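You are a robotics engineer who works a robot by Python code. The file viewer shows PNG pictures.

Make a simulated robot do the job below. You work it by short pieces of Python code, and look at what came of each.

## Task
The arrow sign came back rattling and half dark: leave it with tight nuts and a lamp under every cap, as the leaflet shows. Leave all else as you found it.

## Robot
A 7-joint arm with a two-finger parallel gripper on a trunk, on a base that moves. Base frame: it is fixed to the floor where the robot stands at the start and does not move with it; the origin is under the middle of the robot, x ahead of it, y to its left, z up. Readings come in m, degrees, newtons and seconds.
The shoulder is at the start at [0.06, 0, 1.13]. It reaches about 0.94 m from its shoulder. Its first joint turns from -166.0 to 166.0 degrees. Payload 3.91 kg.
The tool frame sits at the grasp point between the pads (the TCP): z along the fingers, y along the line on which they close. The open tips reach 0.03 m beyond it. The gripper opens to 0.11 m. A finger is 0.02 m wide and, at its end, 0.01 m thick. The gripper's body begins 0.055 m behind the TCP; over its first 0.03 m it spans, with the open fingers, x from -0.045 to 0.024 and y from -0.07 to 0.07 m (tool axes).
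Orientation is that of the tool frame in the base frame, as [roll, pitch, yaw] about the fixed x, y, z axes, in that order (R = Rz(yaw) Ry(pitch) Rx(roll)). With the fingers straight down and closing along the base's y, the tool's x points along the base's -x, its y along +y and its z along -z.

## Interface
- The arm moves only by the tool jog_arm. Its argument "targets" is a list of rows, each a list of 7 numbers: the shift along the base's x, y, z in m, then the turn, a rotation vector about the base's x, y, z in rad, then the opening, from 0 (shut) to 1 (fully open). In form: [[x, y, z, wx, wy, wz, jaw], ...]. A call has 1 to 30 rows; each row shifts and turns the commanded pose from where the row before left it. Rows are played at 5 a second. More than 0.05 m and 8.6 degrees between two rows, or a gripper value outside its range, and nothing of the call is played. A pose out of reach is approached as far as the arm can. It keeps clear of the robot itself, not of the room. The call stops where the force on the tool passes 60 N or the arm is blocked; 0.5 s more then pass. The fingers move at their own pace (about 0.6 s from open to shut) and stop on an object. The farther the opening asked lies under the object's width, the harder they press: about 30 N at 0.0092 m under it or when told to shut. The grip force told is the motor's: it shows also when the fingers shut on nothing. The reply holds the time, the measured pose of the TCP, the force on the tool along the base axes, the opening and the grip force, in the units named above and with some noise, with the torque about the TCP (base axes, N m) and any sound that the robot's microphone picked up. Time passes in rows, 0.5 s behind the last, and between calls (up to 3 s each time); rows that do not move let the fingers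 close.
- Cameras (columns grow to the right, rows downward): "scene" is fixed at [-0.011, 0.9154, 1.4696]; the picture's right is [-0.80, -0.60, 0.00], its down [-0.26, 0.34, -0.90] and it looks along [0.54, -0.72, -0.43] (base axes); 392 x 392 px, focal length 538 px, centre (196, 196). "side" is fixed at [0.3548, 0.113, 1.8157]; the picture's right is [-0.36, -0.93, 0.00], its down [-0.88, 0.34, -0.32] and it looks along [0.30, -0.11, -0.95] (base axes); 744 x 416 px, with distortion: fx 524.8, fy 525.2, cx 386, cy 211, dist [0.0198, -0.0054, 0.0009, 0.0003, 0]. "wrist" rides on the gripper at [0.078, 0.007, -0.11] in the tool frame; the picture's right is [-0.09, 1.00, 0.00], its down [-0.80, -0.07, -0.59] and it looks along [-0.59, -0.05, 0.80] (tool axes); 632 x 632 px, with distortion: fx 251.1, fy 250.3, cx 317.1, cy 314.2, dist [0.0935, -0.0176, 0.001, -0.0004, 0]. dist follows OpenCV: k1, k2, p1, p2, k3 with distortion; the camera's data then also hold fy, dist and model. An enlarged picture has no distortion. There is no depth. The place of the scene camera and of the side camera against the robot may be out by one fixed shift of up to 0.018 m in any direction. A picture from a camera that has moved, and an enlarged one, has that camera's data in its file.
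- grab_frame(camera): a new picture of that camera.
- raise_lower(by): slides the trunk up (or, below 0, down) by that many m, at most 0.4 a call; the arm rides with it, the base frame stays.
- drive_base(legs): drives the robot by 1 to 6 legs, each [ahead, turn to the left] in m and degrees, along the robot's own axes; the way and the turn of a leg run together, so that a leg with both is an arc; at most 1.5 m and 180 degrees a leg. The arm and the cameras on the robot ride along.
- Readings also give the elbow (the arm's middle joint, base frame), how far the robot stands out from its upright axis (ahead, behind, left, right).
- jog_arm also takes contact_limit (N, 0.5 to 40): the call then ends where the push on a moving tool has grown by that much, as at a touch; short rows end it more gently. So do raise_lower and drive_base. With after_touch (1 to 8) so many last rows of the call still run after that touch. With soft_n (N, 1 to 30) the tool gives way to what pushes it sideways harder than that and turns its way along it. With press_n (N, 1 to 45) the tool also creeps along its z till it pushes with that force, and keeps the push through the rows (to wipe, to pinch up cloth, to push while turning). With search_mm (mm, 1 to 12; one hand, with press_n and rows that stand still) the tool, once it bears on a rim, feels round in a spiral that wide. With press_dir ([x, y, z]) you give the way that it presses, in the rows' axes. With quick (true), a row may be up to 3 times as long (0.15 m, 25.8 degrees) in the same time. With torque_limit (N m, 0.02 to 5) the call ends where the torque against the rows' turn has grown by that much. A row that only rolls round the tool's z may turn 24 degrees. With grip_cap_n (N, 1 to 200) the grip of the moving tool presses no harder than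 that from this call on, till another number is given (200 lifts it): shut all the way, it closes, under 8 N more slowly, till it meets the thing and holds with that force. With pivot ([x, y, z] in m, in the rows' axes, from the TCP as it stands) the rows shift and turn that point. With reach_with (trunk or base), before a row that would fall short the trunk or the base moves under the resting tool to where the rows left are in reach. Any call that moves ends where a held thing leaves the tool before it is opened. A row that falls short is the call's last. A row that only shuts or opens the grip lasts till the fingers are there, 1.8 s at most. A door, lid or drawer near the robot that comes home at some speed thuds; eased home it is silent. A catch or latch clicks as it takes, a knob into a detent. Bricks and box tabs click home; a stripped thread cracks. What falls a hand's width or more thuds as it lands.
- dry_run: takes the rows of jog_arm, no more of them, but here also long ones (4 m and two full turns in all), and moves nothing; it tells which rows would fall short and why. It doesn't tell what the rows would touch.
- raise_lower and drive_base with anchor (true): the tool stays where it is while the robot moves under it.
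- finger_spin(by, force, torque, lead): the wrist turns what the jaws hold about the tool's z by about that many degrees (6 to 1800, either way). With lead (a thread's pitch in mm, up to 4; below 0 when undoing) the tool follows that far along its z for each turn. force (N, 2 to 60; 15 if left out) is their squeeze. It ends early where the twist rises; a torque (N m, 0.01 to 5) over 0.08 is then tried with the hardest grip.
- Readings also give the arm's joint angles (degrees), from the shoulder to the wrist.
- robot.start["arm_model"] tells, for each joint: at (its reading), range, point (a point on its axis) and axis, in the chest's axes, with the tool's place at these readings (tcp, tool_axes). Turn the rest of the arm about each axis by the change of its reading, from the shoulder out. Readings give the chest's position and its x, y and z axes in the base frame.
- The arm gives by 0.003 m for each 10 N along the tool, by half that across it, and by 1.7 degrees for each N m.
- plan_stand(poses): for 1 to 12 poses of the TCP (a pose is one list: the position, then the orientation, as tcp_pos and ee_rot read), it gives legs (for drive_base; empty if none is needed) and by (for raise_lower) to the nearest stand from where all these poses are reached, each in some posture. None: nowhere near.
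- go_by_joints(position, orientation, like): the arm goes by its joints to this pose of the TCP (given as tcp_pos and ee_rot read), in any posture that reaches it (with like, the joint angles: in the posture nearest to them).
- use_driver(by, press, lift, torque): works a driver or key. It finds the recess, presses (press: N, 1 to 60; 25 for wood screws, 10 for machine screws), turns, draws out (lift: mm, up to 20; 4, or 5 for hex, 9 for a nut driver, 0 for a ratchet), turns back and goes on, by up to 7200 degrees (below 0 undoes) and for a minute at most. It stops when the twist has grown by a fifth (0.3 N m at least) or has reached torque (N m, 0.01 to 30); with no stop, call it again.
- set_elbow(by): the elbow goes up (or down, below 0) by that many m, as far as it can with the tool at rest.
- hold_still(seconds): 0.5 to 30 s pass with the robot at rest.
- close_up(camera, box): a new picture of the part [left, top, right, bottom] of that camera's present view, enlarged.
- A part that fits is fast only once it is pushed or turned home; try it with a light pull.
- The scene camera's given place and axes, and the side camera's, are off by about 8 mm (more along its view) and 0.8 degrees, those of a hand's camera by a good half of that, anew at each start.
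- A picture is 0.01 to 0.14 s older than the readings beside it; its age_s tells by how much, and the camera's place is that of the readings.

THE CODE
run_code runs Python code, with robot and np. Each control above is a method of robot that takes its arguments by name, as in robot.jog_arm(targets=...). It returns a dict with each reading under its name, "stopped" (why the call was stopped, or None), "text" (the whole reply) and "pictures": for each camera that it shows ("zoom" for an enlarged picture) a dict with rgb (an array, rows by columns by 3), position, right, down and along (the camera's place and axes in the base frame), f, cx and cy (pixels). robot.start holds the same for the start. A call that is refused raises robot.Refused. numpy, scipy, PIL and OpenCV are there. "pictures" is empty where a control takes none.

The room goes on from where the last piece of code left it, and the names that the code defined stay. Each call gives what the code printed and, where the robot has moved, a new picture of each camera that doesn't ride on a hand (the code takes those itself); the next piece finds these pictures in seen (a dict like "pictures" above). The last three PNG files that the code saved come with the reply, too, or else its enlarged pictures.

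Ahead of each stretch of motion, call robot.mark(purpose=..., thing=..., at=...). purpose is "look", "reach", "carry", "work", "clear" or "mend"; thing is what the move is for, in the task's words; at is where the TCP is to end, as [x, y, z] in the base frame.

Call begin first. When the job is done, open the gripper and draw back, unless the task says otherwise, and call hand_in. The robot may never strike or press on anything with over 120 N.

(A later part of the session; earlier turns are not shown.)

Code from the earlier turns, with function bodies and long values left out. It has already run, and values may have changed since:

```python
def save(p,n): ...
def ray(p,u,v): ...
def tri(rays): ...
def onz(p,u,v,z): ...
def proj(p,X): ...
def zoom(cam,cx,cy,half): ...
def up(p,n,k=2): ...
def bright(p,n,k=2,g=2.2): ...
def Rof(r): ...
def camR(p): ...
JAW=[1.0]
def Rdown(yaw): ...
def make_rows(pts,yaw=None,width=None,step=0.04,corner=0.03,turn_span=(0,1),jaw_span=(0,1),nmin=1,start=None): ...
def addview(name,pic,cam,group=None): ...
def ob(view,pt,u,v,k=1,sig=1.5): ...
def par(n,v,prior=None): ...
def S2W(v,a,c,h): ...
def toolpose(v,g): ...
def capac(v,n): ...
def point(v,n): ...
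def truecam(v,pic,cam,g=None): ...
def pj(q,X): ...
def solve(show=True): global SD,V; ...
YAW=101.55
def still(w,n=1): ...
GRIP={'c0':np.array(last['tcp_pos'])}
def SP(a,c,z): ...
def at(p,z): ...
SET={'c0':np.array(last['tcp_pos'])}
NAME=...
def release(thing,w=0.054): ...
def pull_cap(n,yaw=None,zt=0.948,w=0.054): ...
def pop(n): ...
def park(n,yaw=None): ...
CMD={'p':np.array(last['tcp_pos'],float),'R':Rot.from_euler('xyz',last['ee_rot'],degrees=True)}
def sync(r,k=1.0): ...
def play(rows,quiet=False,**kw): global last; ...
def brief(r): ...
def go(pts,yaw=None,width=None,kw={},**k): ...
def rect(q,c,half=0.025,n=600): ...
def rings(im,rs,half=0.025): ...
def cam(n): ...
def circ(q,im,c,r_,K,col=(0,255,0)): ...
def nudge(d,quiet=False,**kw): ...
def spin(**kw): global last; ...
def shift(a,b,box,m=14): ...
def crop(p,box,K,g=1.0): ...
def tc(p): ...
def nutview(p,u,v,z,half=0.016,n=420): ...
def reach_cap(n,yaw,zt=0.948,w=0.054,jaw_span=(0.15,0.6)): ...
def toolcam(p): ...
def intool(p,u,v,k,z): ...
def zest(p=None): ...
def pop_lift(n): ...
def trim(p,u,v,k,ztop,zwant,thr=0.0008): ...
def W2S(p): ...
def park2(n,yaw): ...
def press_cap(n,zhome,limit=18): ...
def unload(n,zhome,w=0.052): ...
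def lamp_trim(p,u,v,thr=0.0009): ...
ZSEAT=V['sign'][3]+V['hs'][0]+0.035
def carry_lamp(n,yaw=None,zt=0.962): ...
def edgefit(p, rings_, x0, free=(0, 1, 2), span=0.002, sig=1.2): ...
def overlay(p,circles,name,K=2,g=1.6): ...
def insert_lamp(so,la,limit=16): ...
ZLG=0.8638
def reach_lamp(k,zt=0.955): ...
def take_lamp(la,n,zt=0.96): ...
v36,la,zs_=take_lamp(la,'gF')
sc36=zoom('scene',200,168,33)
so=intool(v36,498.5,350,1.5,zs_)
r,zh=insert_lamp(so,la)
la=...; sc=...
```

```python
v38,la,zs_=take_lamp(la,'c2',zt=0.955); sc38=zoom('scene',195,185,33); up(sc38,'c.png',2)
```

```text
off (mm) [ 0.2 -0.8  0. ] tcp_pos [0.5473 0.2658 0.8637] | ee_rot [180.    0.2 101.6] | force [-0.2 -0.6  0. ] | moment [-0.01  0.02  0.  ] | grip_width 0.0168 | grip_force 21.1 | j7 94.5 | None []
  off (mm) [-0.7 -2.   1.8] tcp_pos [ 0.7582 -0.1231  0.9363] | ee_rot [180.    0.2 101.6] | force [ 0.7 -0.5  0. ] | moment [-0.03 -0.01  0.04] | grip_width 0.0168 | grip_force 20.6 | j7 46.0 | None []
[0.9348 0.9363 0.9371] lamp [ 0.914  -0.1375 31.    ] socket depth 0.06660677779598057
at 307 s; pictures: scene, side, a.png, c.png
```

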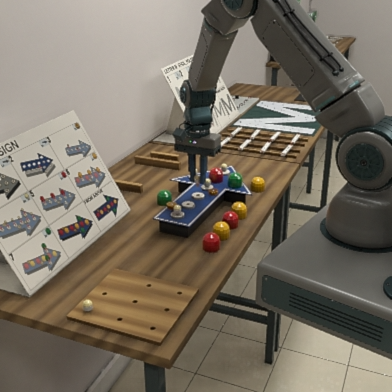

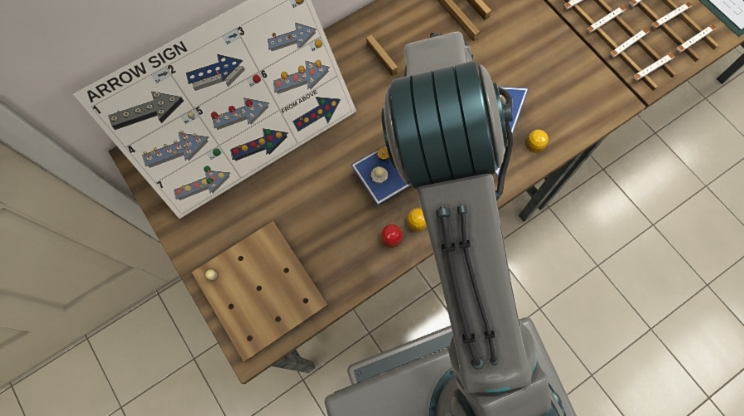

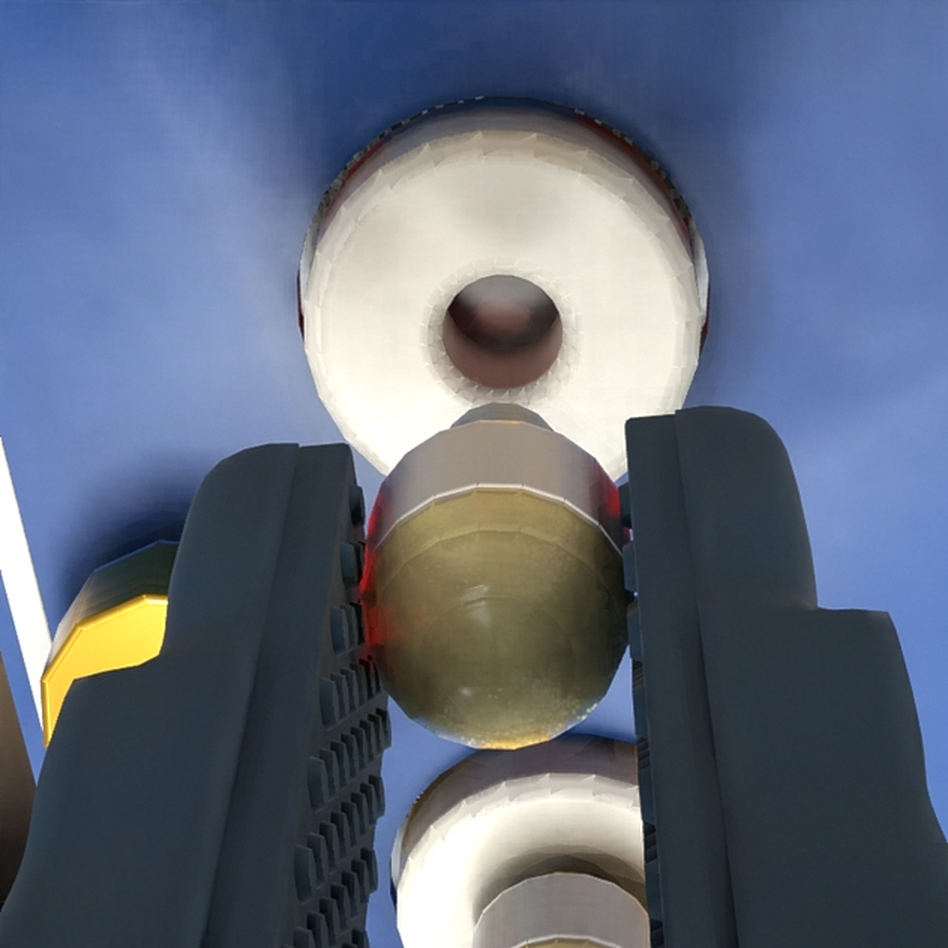

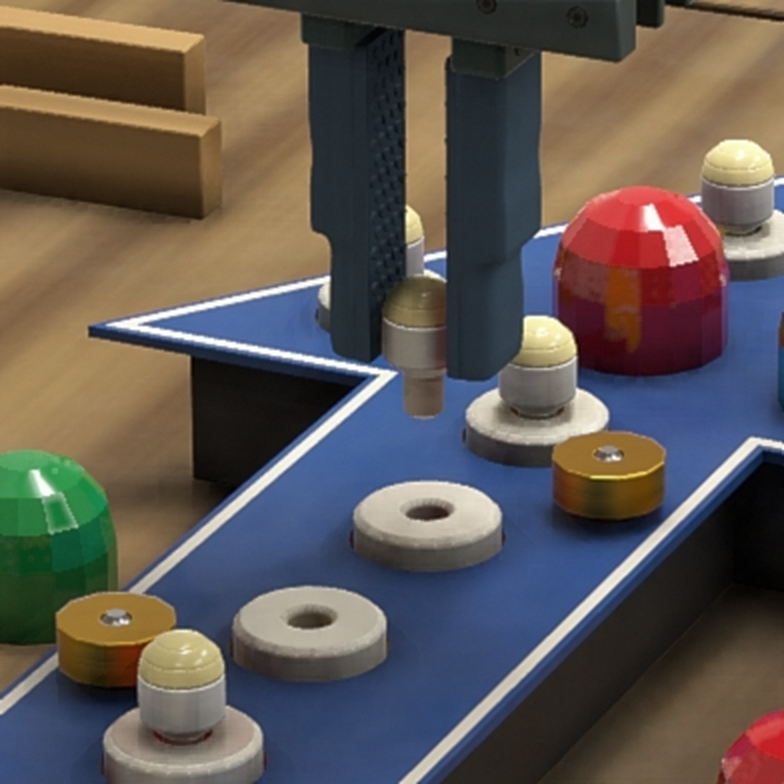

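```python
so=intool(v38,502.5,332,1.5,zs_); print(so*1000)
r,zh=insert_lamp(so,la)
if 'snap' in r['text']:
    unload('lamp',zh-0.001,0.03)
    v39,la=reach_lamp('tL4',zt=0.95)
    sc=zoom('scene',195,195,33); up(sc,'c.png',3)
```

```text
[ 1.7257 -0.0319 66.6068]
to go [ -0.0547   0.7948 -31.6073]
  off (mm) [ 0.2  0.4 -0.4] tcp_pos [ 0.7589 -0.1203  0.9143] | ee_rot [180.    0.2 101.6] | force [-0.2  0.   1.1] | moment [-0.03 -0.02 -0.02] | grip_width 0.0168 | grip_force 20.8 | j7 45.4 | None []
tcp_pos [ 0.7613 -0.1209  0.9123] | ee_rot [179.9   0.3 101.6] | force [ 0.4 -0.5  4.2] | moment [-0.04 -0.04 -0.01] | grip_width 0.0168 | grip_force 20.7 | j7 45.4 | stopped in row 5: the force on the tool changed by as much as was asked; the commanded pos []
at 310 s; pictures: scene, side
```

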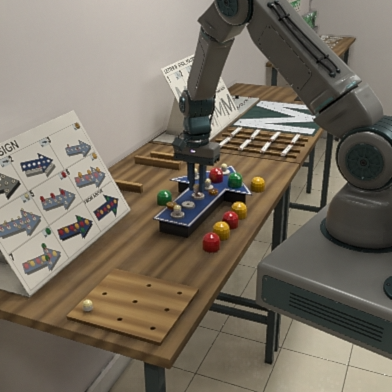

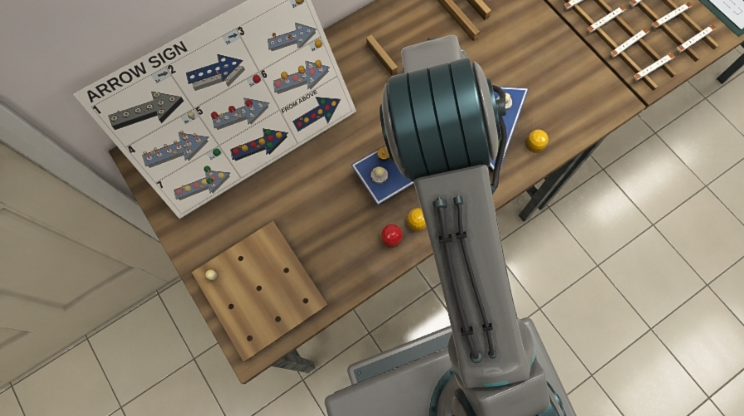

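```python
print(r['text'],CMD['p'],zh)
v40=zoom('wrist',312,280,53); sc40=zoom('scene',198,190,33); up(sc40,'c.png',3)
la2=edgefit(v40,[(.009,0,-55,55),(.009,-.0102,-60,60)],[0,0,.031],free=(0,1)); print(la2*1000)
zs2=0.0435
overlay(v40,[(la2,.009,(255,0,0)),(la2-[0,0,.0102],.009,(255,0,0)),(la2+[0,0,.0126],.0044,(255,0,255)),(la2+[0,0,.0126],.0147,(0,255,0))],'a.png')
```

```text
clock: 309.8
tcp_pos: [0.7613, -0.1209, 0.9123]
ee_rot: [179.9, 0.3, 101.6]
force: [0.4, -0.5, 4.2]
moment: [-0.04, -0.04, -0.01]
grip_width: 0.0168
grip_force: 20.7
joint angles: [-1.5, 43.1, -19.8, 105.9, 23.6, 34.8, 45.4]
elbow: [0.562, -0.0068, 1.3818]
joints allow a turn about the tool's z of: [160.0, -290.0]
trunk travel left (down, up): [-0.577, 0.033]
robot x, y, heading: [0.2154, -0.0027, -0.3]
stands out: [0.606, 0.25, 0.258, 0.258]
chest position: [0.2145, -0.0008, 1.1305]
chest axes: [[1.0, -0.003, 0.0], [0.003, 1.0, 0.0], [0.0, 0.0, 1.0]]
stopped in row 5: the force on the tool changed by as much as was asked; the commanded pose now lies on the row's line, as far along as the tool got [ 0.7588 -0.1206  0.9123] 0.9031532913882365
[ 0.9015 -0.1578 31.    ]
at 310 s; pictures: c.png, a.png
```

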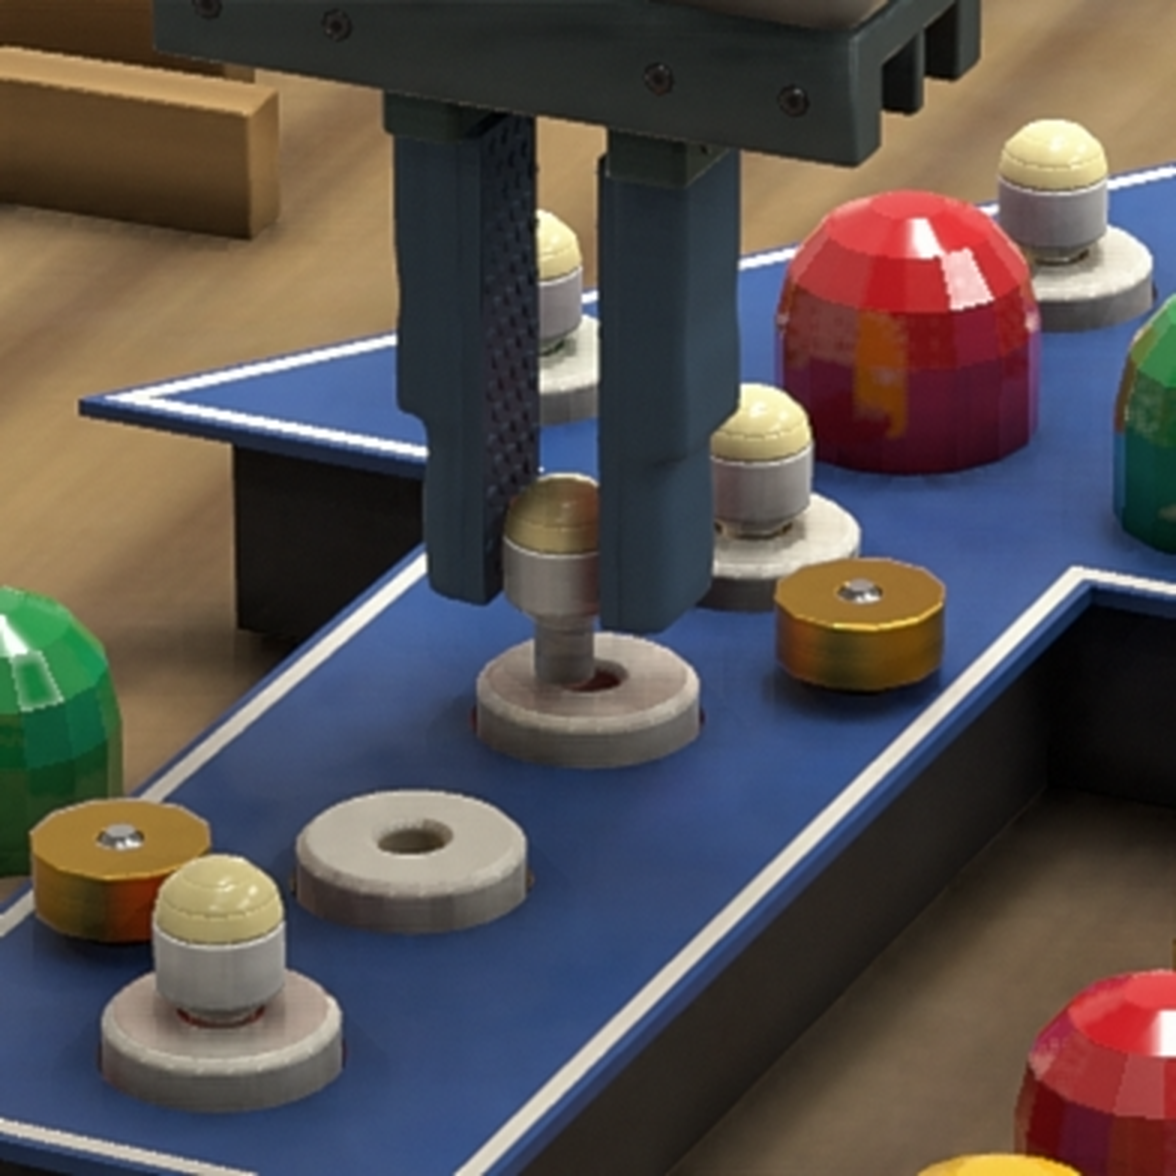

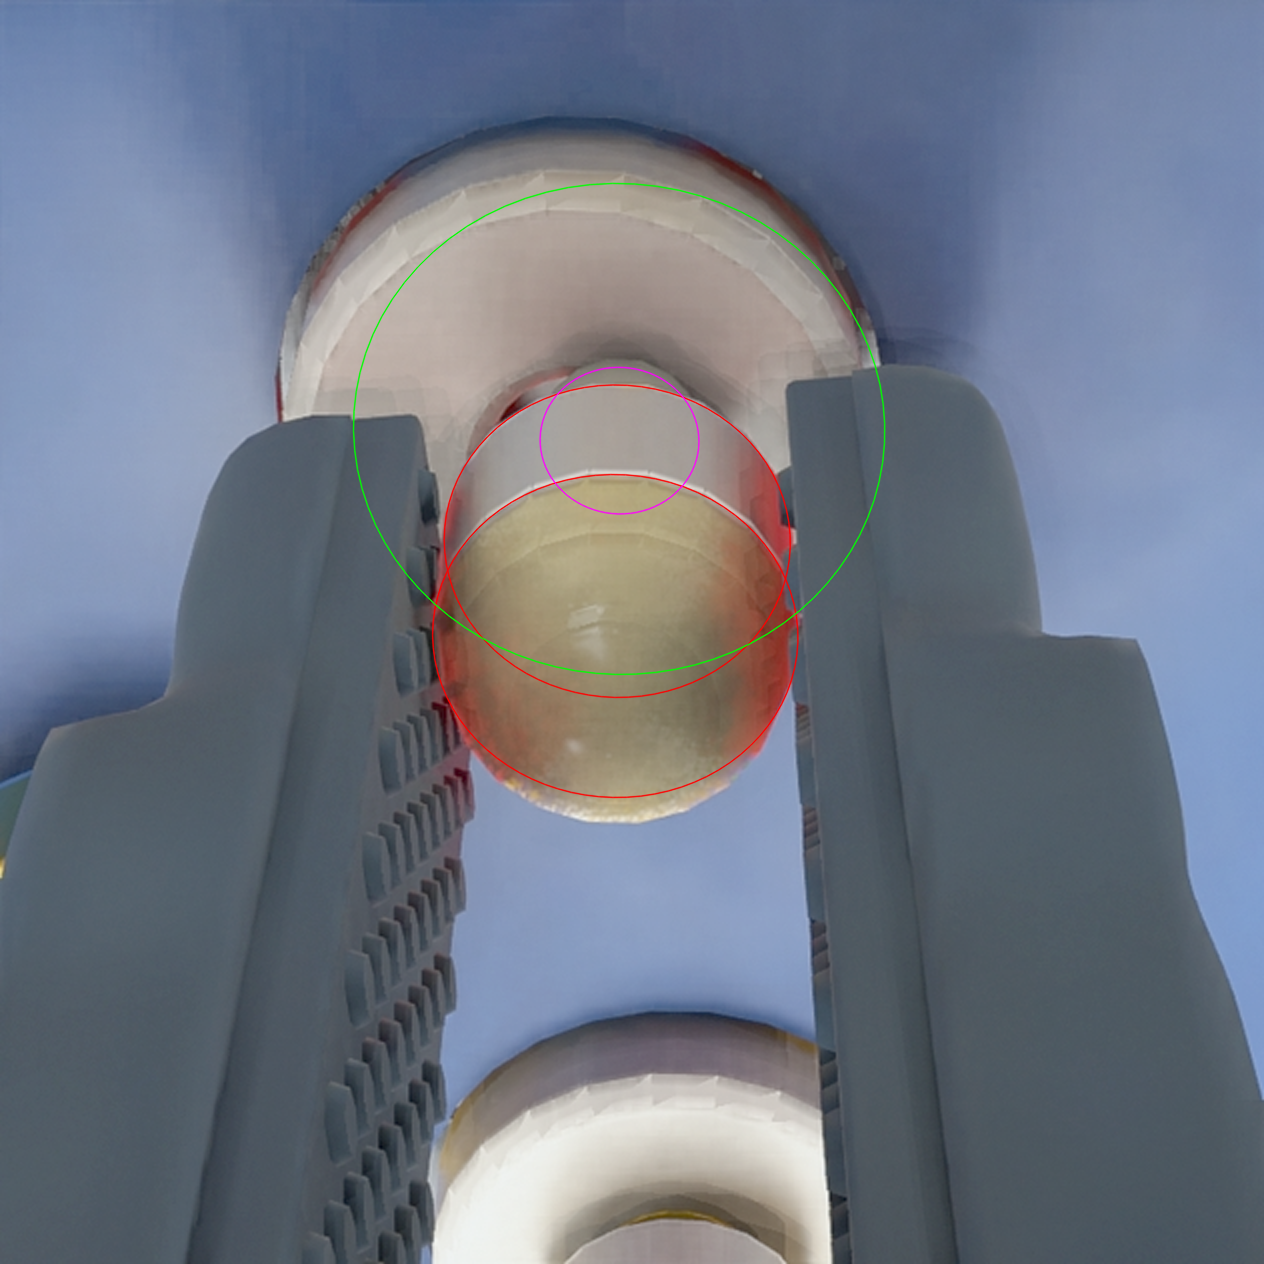

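```python
def sockfit(p,zs_,guess):
    return edgefit(p,[(.0168,.0068,-75,75),(.0147,0,-70,70)],[guess[0],guess[1],zs_],free=(0,1),span=.0015)
so=sockfit(v40,0.0437,[-.0005,-.0026]); print(so*1000)
d=CMD['R'].apply([so[0]-la2[0],so[1]-la2[1],0]); d[2]=0.003; print(d*1000)
robot.mark(purpose='mend',thing='lamp: pin over the hole',at=list(map(float,CMD['p']+d)))
play([[0,0,0.002,0,0,0,0],[float(d[0]),float(d[1]),0.001,0,0,0,0]])
v41=zoom('wrist',312,280,53); sc41=zoom('scene',198,190,33); up(sc41,'c.png',3)
so=sockfit(v41,0.0455,[.001,0]); print(so*1000)
overlay(v41,[(la2,.009,(255,0,0)),(so,.0147,(0,255,0)),(so+[0,0,.0068],.0168,(0,255,0)),(la2+[0,0,.0126],.0044,(255,0,255))],'a.png')
```

```text
[-0.3682 -2.778  43.7   ]
[-2.3123 -1.7693  3.    ]
  off (mm) [ 1.4  1.5 -1. ] tcp_pos [ 0.7578 -0.1209  0.9143] | ee_rot [179.9   0.2 101.7] | force [-0.5  0.3 -0.3] | moment [0.02 0.03 0.04] | grip_width 0.0168 | grip_force 20.4 | j7 45.1 | None []
[-0.435  -0.0094 45.5   ]
at 310 s; pictures: scene, side, c.png, a.png
```

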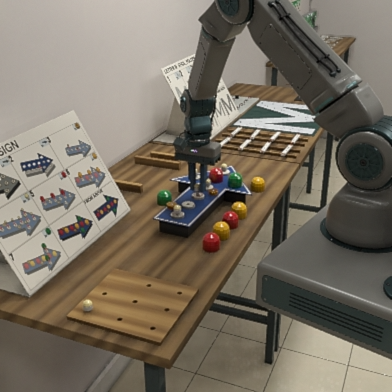

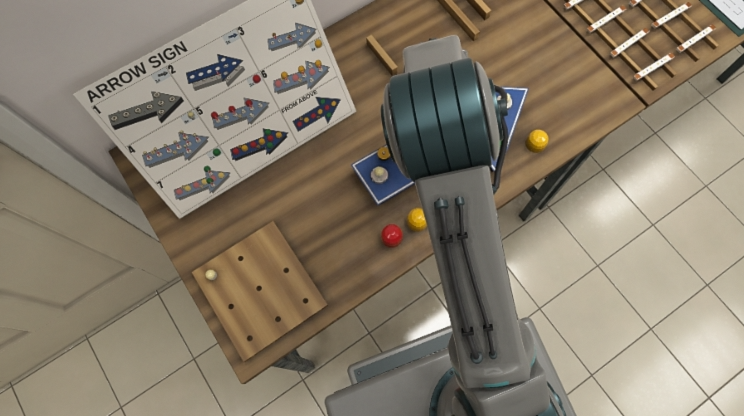

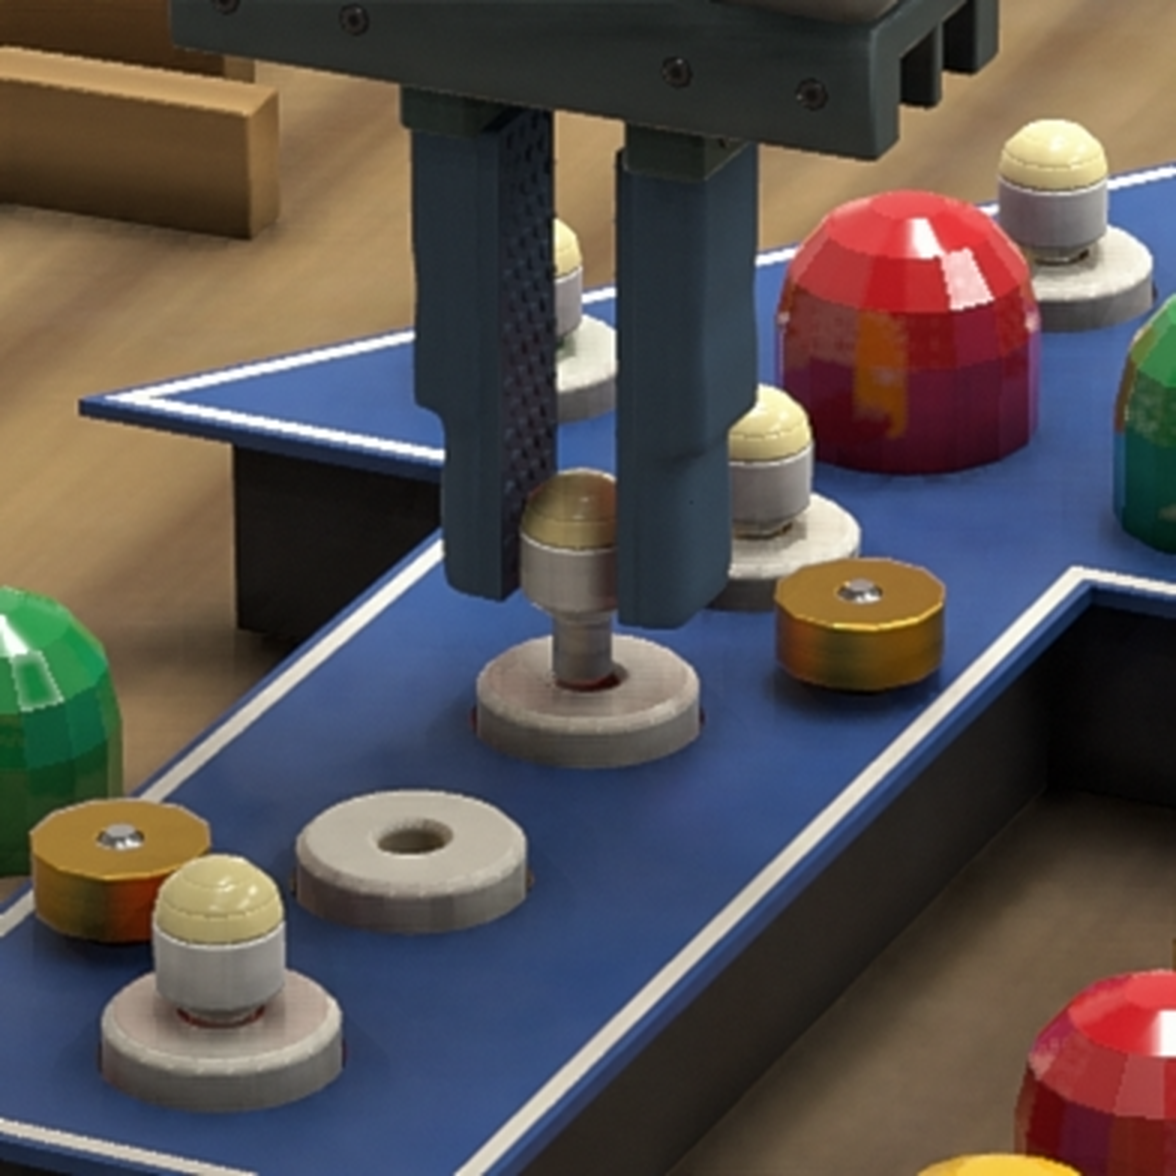

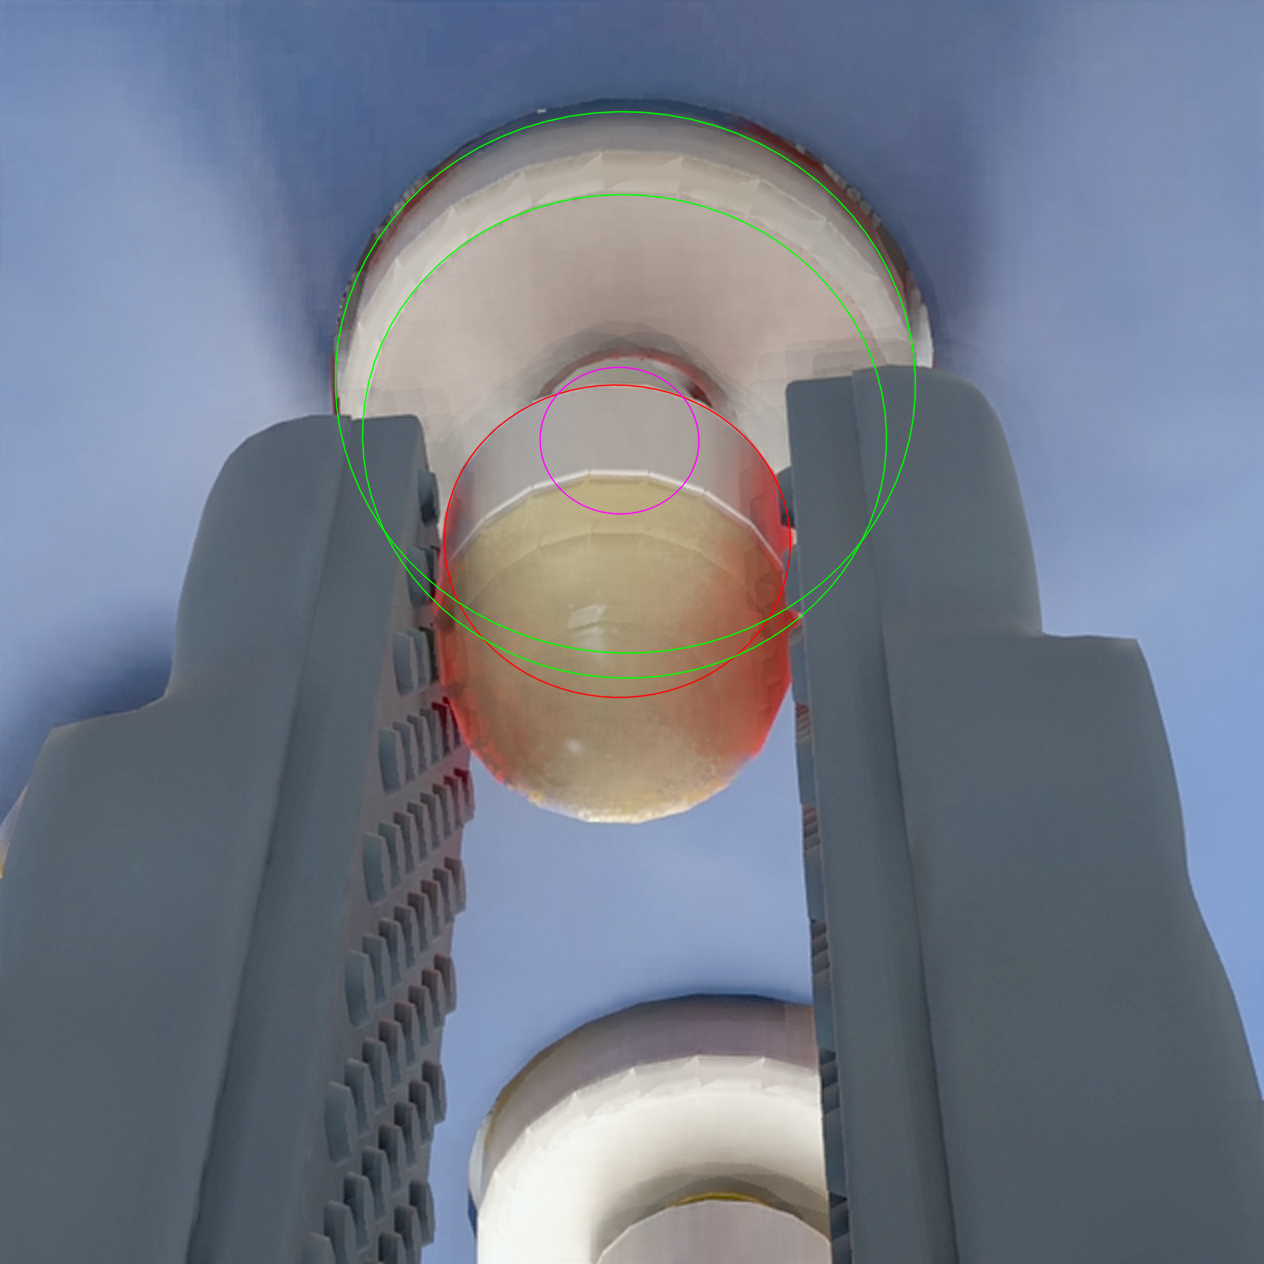

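```python
d=CMD['R'].apply([-0.0012,0.0001,0]); p1=CMD['p'].copy()
robot.mark(purpose='work',thing='lamp: push it home',at=at(CMD['p']+d,0.9032))
rows=[[float(d[0]),float(d[1]),-0.0005,0,0,0,0]]+[[0,0,-0.0027,0,0,0,0]]*6
r=play(rows,contact_limit=14)
if r['stopped'] is None: CMD['p']=p1+np.array(rows)[:,:3].sum(0)
v42=zoom('wrist',312,280,53); sc42=zoom('scene',198,190,33); up(sc42,'c.png',3); print(CMD['p'])
```

```text
off (mm) [0.7 0.4 4.1] tcp_pos [ 0.7578 -0.1229  0.9025] | ee_rot [179.7   0.1 101.5] | force [ 1.5 -1.  12.7] | moment [-0.08  0.03 -0.02] | grip_width 0.0168 | grip_force 20.6 | j7 44.4 | None ['heard: snap']
[ 0.7571 -0.1233  0.8984]
at 312 s; pictures: scene, side, c.png
```

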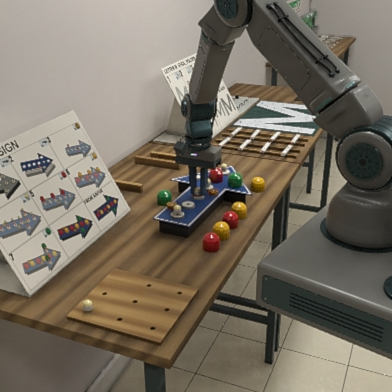

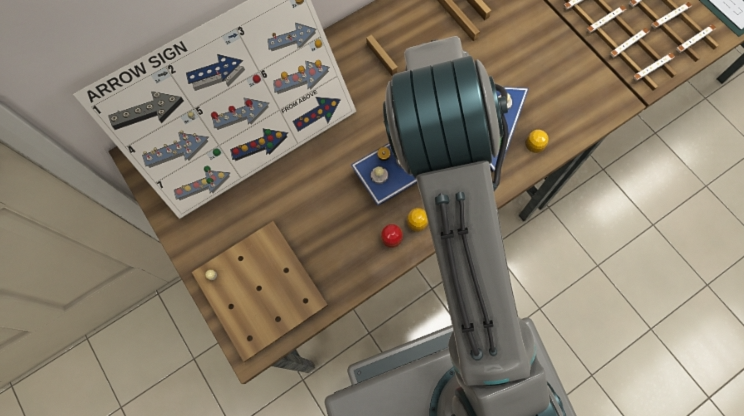

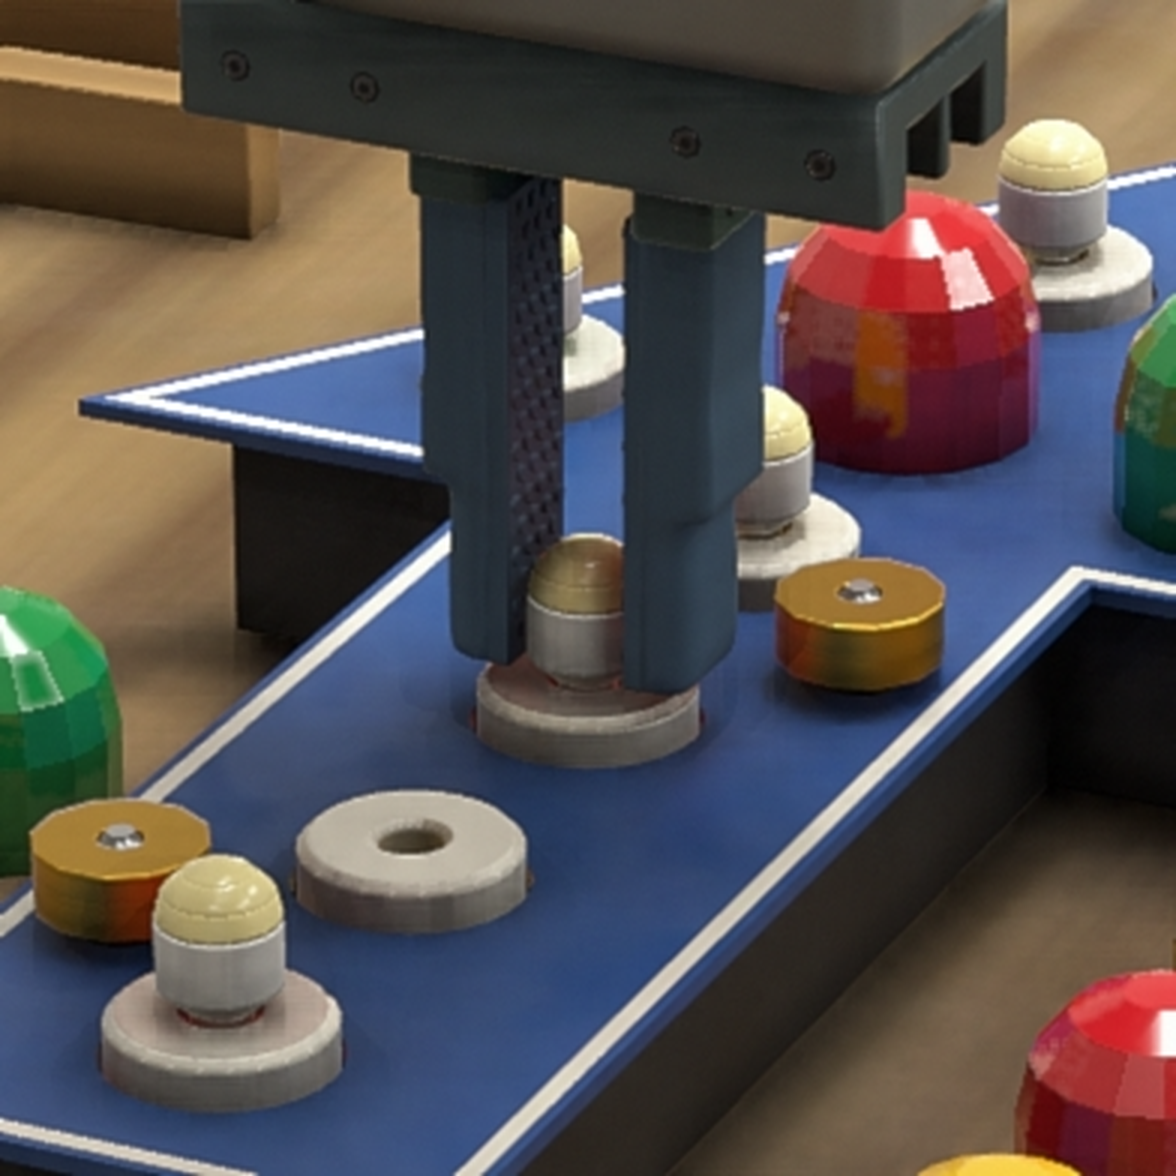

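```python
unload('lamp',0.9026,0.03)
v43,la=reach_lamp('tL4',zt=0.95)
sc=zoom('scene',195,195,33); up(sc,'c.png',3)
```

```text
off (mm) [-1.7  0.4 -1.7] tcp_pos [ 0.7554 -0.1229  0.9009] | ee_rot [179.8   0.1 101.5] | force [-0.4  0.1 -0.2] | moment [-0.01 -0.03  0.01] | grip_width 0.03 | grip_force 0.0 | j7 44.3 | None []
  off (mm) [ 0.8 -0.8  0.4] tcp_pos [0.6689 0.359  0.8642] | ee_rot [180.   -0.2 101.5] | force [-0.6  0.2 -1. ] | moment [ 0.02 -0.01 -0.03] | grip_width 0.03 | grip_force 0.0 | j7 100.3 | None []
lamp base [ 0.3838  0.0695 31.    ] (np.float64(0.8638746259040229), array([0.8639, 0.8642, 0.8635]))
at 317 s; pictures: scene, side, a.png, c.png
```

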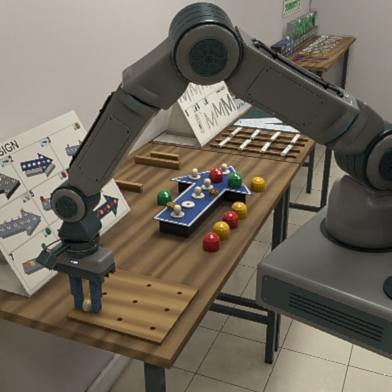

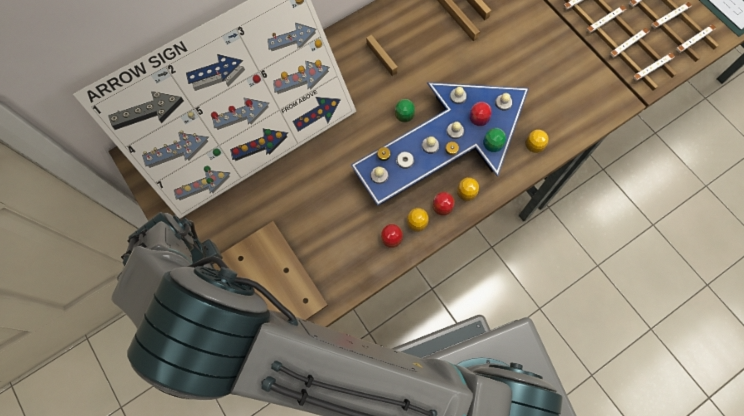

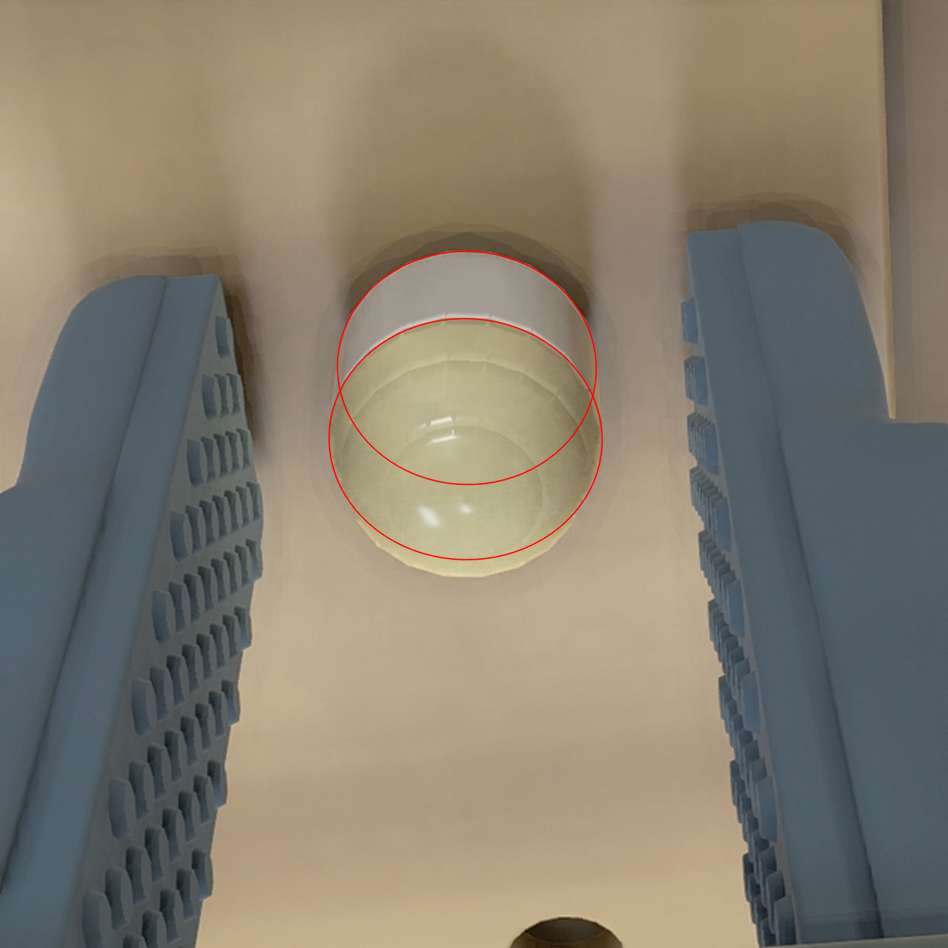

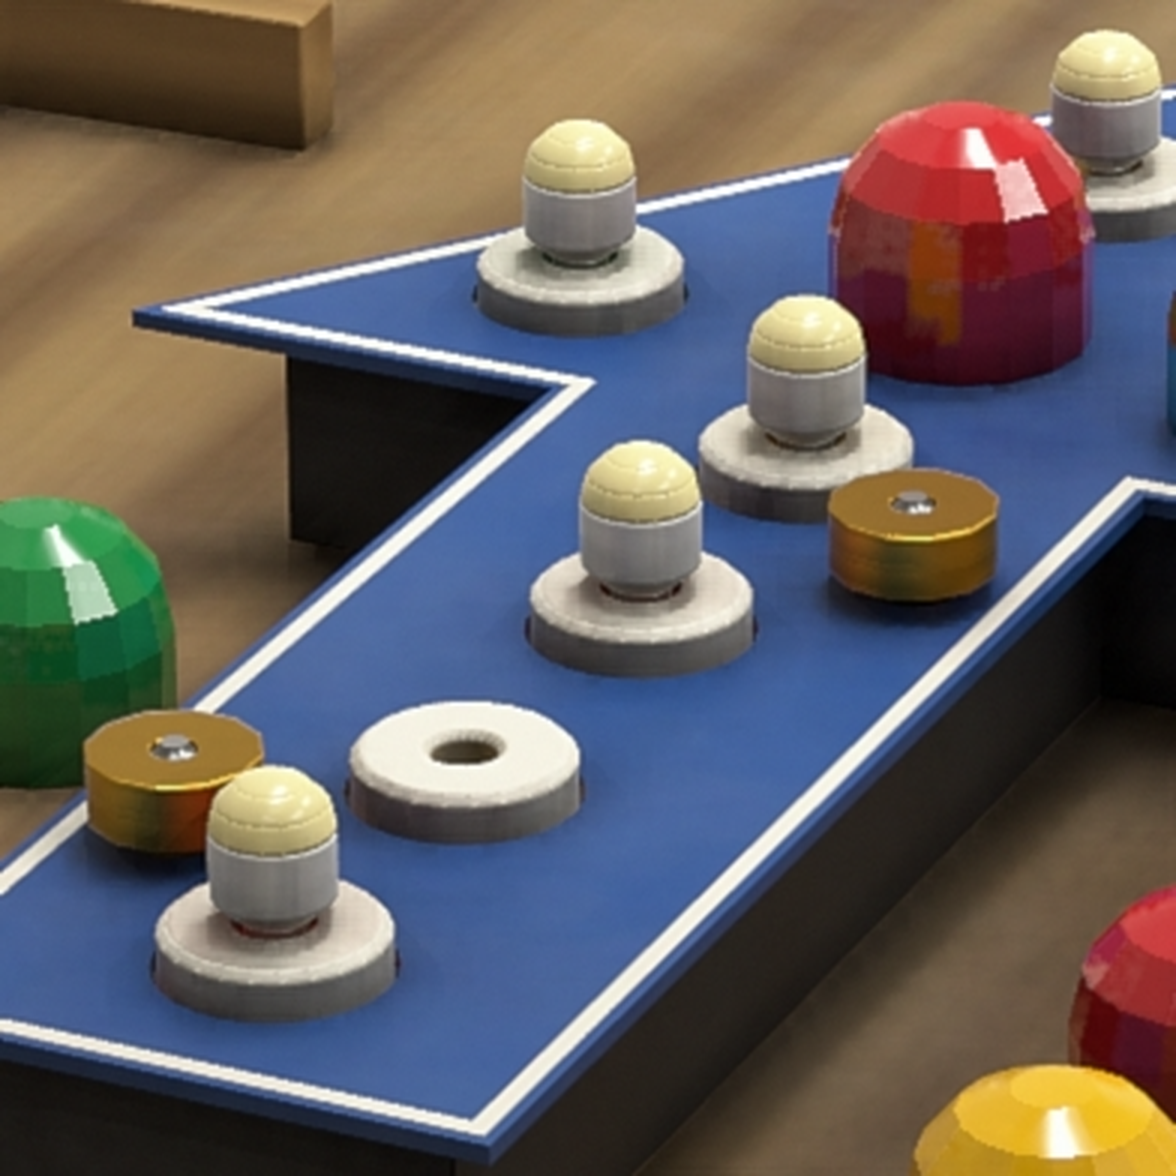

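```python
play(still(0.0,1),grip_cap_n=25)
S=point(V,'sc1'); cur=CMD['p'].copy()
robot.mark(purpose='carry',thing='lamp to the empty socket of the '+NAME['c1'],at=at(S,ZSEAT))
go([at(cur,0.955),at(S,0.955),at(S,ZSEAT+0.013)],YAW,corner=0.028,step=0.038)
v44=zoom('wrist',312,275,53); z,zs=zest(v44); zs_=z-(V['sign'][3]+V['hs'][0]); print(zs,zs_)
la=edgefit(v44,[(.009,0,-55,55),(.009,-.0102,-60,60)],[0,0,.031],free=(0,1))
def sockfit(p,zs_,guess,span=.003):
    return edgefit(p,[(.0173,.0068,-75,75),(.0148,0,-70,70)],[guess[0],guess[1],zs_],free=(0,1),span=span)
so=sockfit(v44,zs_,[0,0]); print('lamp',la*1000,'socket',so*1000)
overlay(v44,[(la,.009,(255,0,0)),(so,.0148,(0,255,0)),(so+[0,0,.0068],.0173,(0,255,0)),(la+[0,0,.0126],.0044,(255,0,255))],'a.png')
sc44=zoom('scene',190,198,33); up(sc44,'c.png',3)
```

```text
off (mm) [ 1.3 -0.4 -0.4] tcp_pos [0.6695 0.3592 0.8635] | ee_rot [180.   -0.1 101.5] | force [ 0.  -0.4  0.7] | moment [-0.02  0.    0.  ] | grip_width 0.0168 | grip_force 21.2 | j7 100.4 | None ['mean force: [0.02, -0.25, 0.45]']
  off (mm) [-0.2 -0.  -1.3] tcp_pos [ 0.7469 -0.0624  0.9162] | ee_rot [180.   -0.2 101.5] | force [-0.4  0.3  0.9] | moment [ 0.02  0.02 -0.02] | grip_width 0.0168 | grip_force 21.6 | j7 50.9 | None []
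[0.9172 0.9162 0.9168] 0.047258975821448446
lamp [-0.1353 -0.1279 31.    ] socket [-0.179  -0.4241 47.259 ]
at 323 s; pictures: scene, side, a.png, c.png
```

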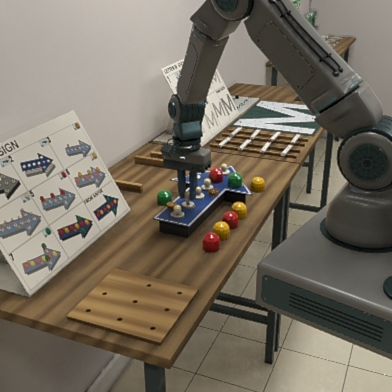

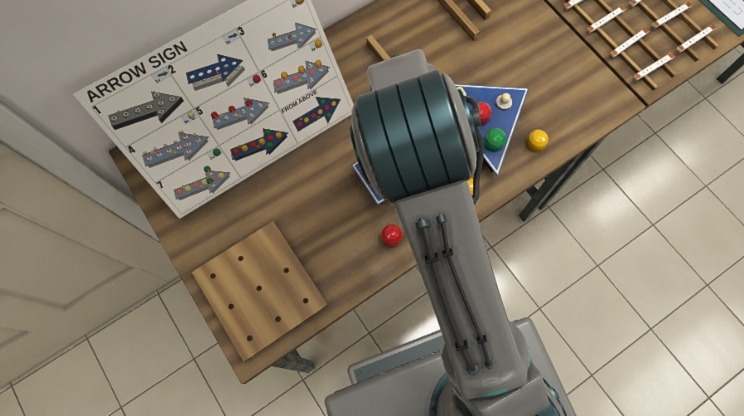

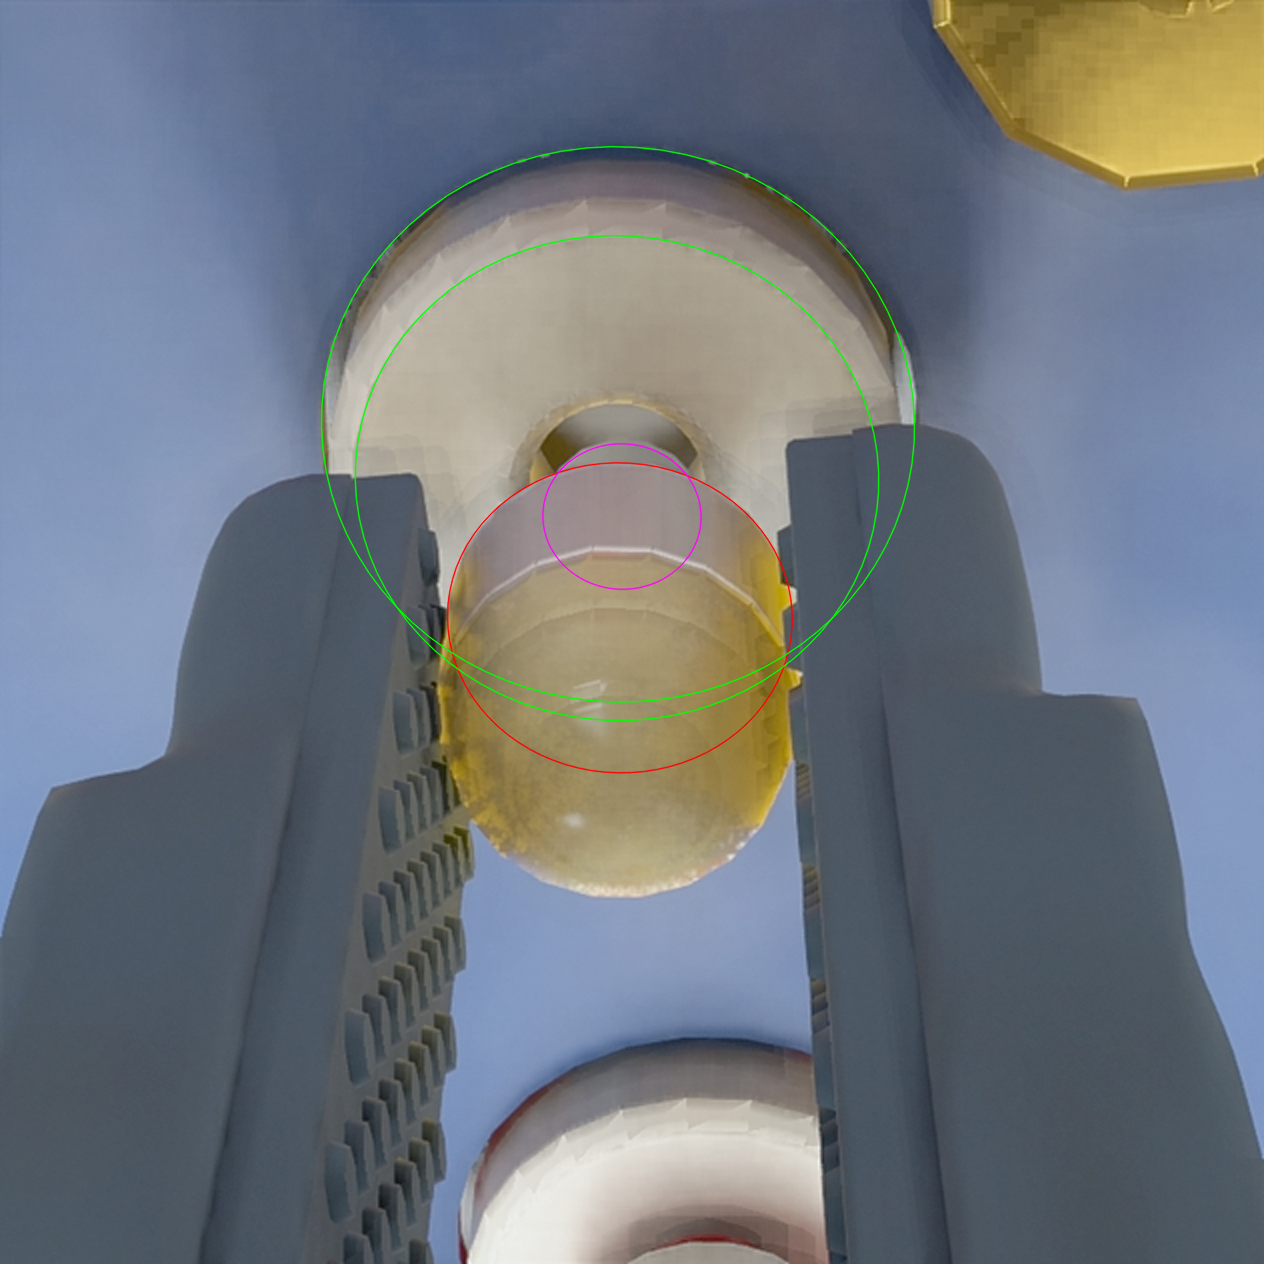

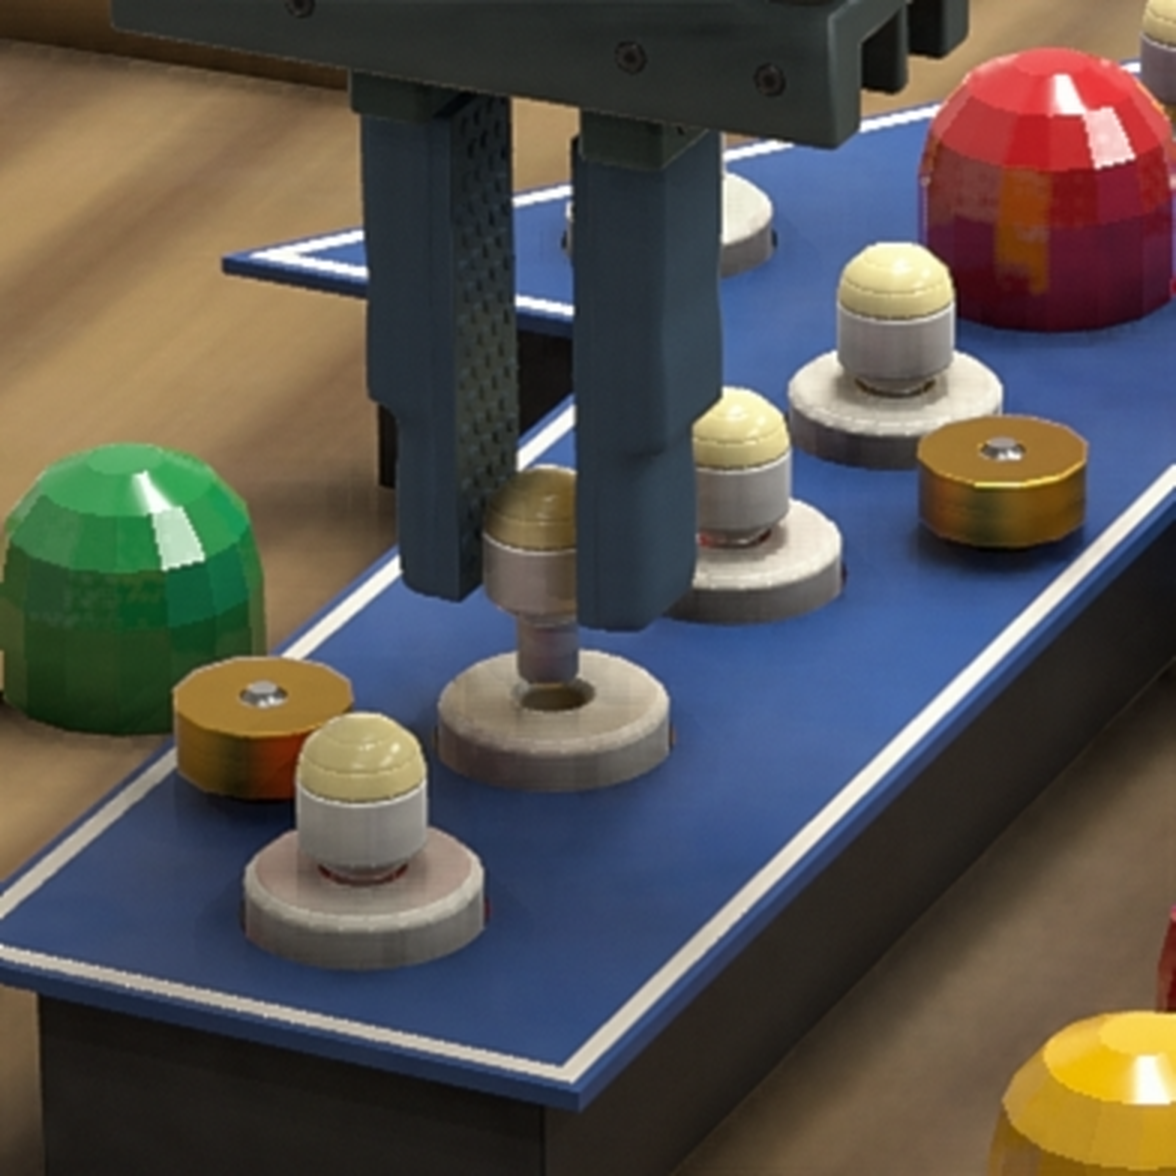

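```python
d=np.array([-0.0006,-0.0004,0]); p1=CMD['p'].copy(); zh=p1[2]-(zs_-0.035)-0.001
robot.mark(purpose='work',thing='lamp: push it home',at=at(CMD['p']+d,zh))
dz=(zh-0.0042-p1[2])
rows=[[float(d[0]),float(d[1]),float(dz/7),0,0,0,0]]+[[0,0,float(dz/7),0,0,0,0]]*6
r=play(rows,contact_limit=14)
if r['stopped'] is None: CMD['p']=p1+np.array(rows)[:,:3].sum(0)
sc45=zoom('scene',190,198,33); up(sc45,'c.png',3); print(CMD['p'],zh,SET,GRIP)
```

```text
off (mm) [-0.1  0.2  3.9] tcp_pos [ 0.7464 -0.0626  0.9037] | ee_rot [179.9  -0.2 101.5] | force [-1.5  0.2 10.4] | moment [0.04 0.03 0.01] | grip_width 0.0168 | grip_force 20.6 | j7 50.2 | None ['heard: snap']
[ 0.7465 -0.0628  0.8998] 0.9039699751452939 {'c0': array([0.6195, 0.0147, 0.8542]), 'c1': array([ 0.6329, -0.0456,  0.8539]), 'c2': array([ 0.645 , -0.102 ,  0.8572]), 'c3': array([ 0.6553, -0.1602,  0.8548]), 'gF': array([ 0.8668, -0.1098,  0.8523]), 'c5': array([ 0.7023, -0.3371,  0.8553])} {'c0': array([ 0.7347, -0.0041,  0.898 ]), 'c1': array([ 0.7469, -0.062 ,  0.8959]), 'c2': array([ 0.7586, -0.1192,  0.9   ]), 'c3': array([ 0.7705, -0.1775,  0.8964]), 'c4': array([ 0.7817, -0.2387,  0.8987]), 'gF': array([ 0.8419, -0.216 ,  0.897 ]), 'c5': array([ 0.7934, -0.2963,  0.8985]), 'gN': array([ 0.7187, -0.2407,  0.8974])}
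at 324 s; pictures: scene, side, c.png
```

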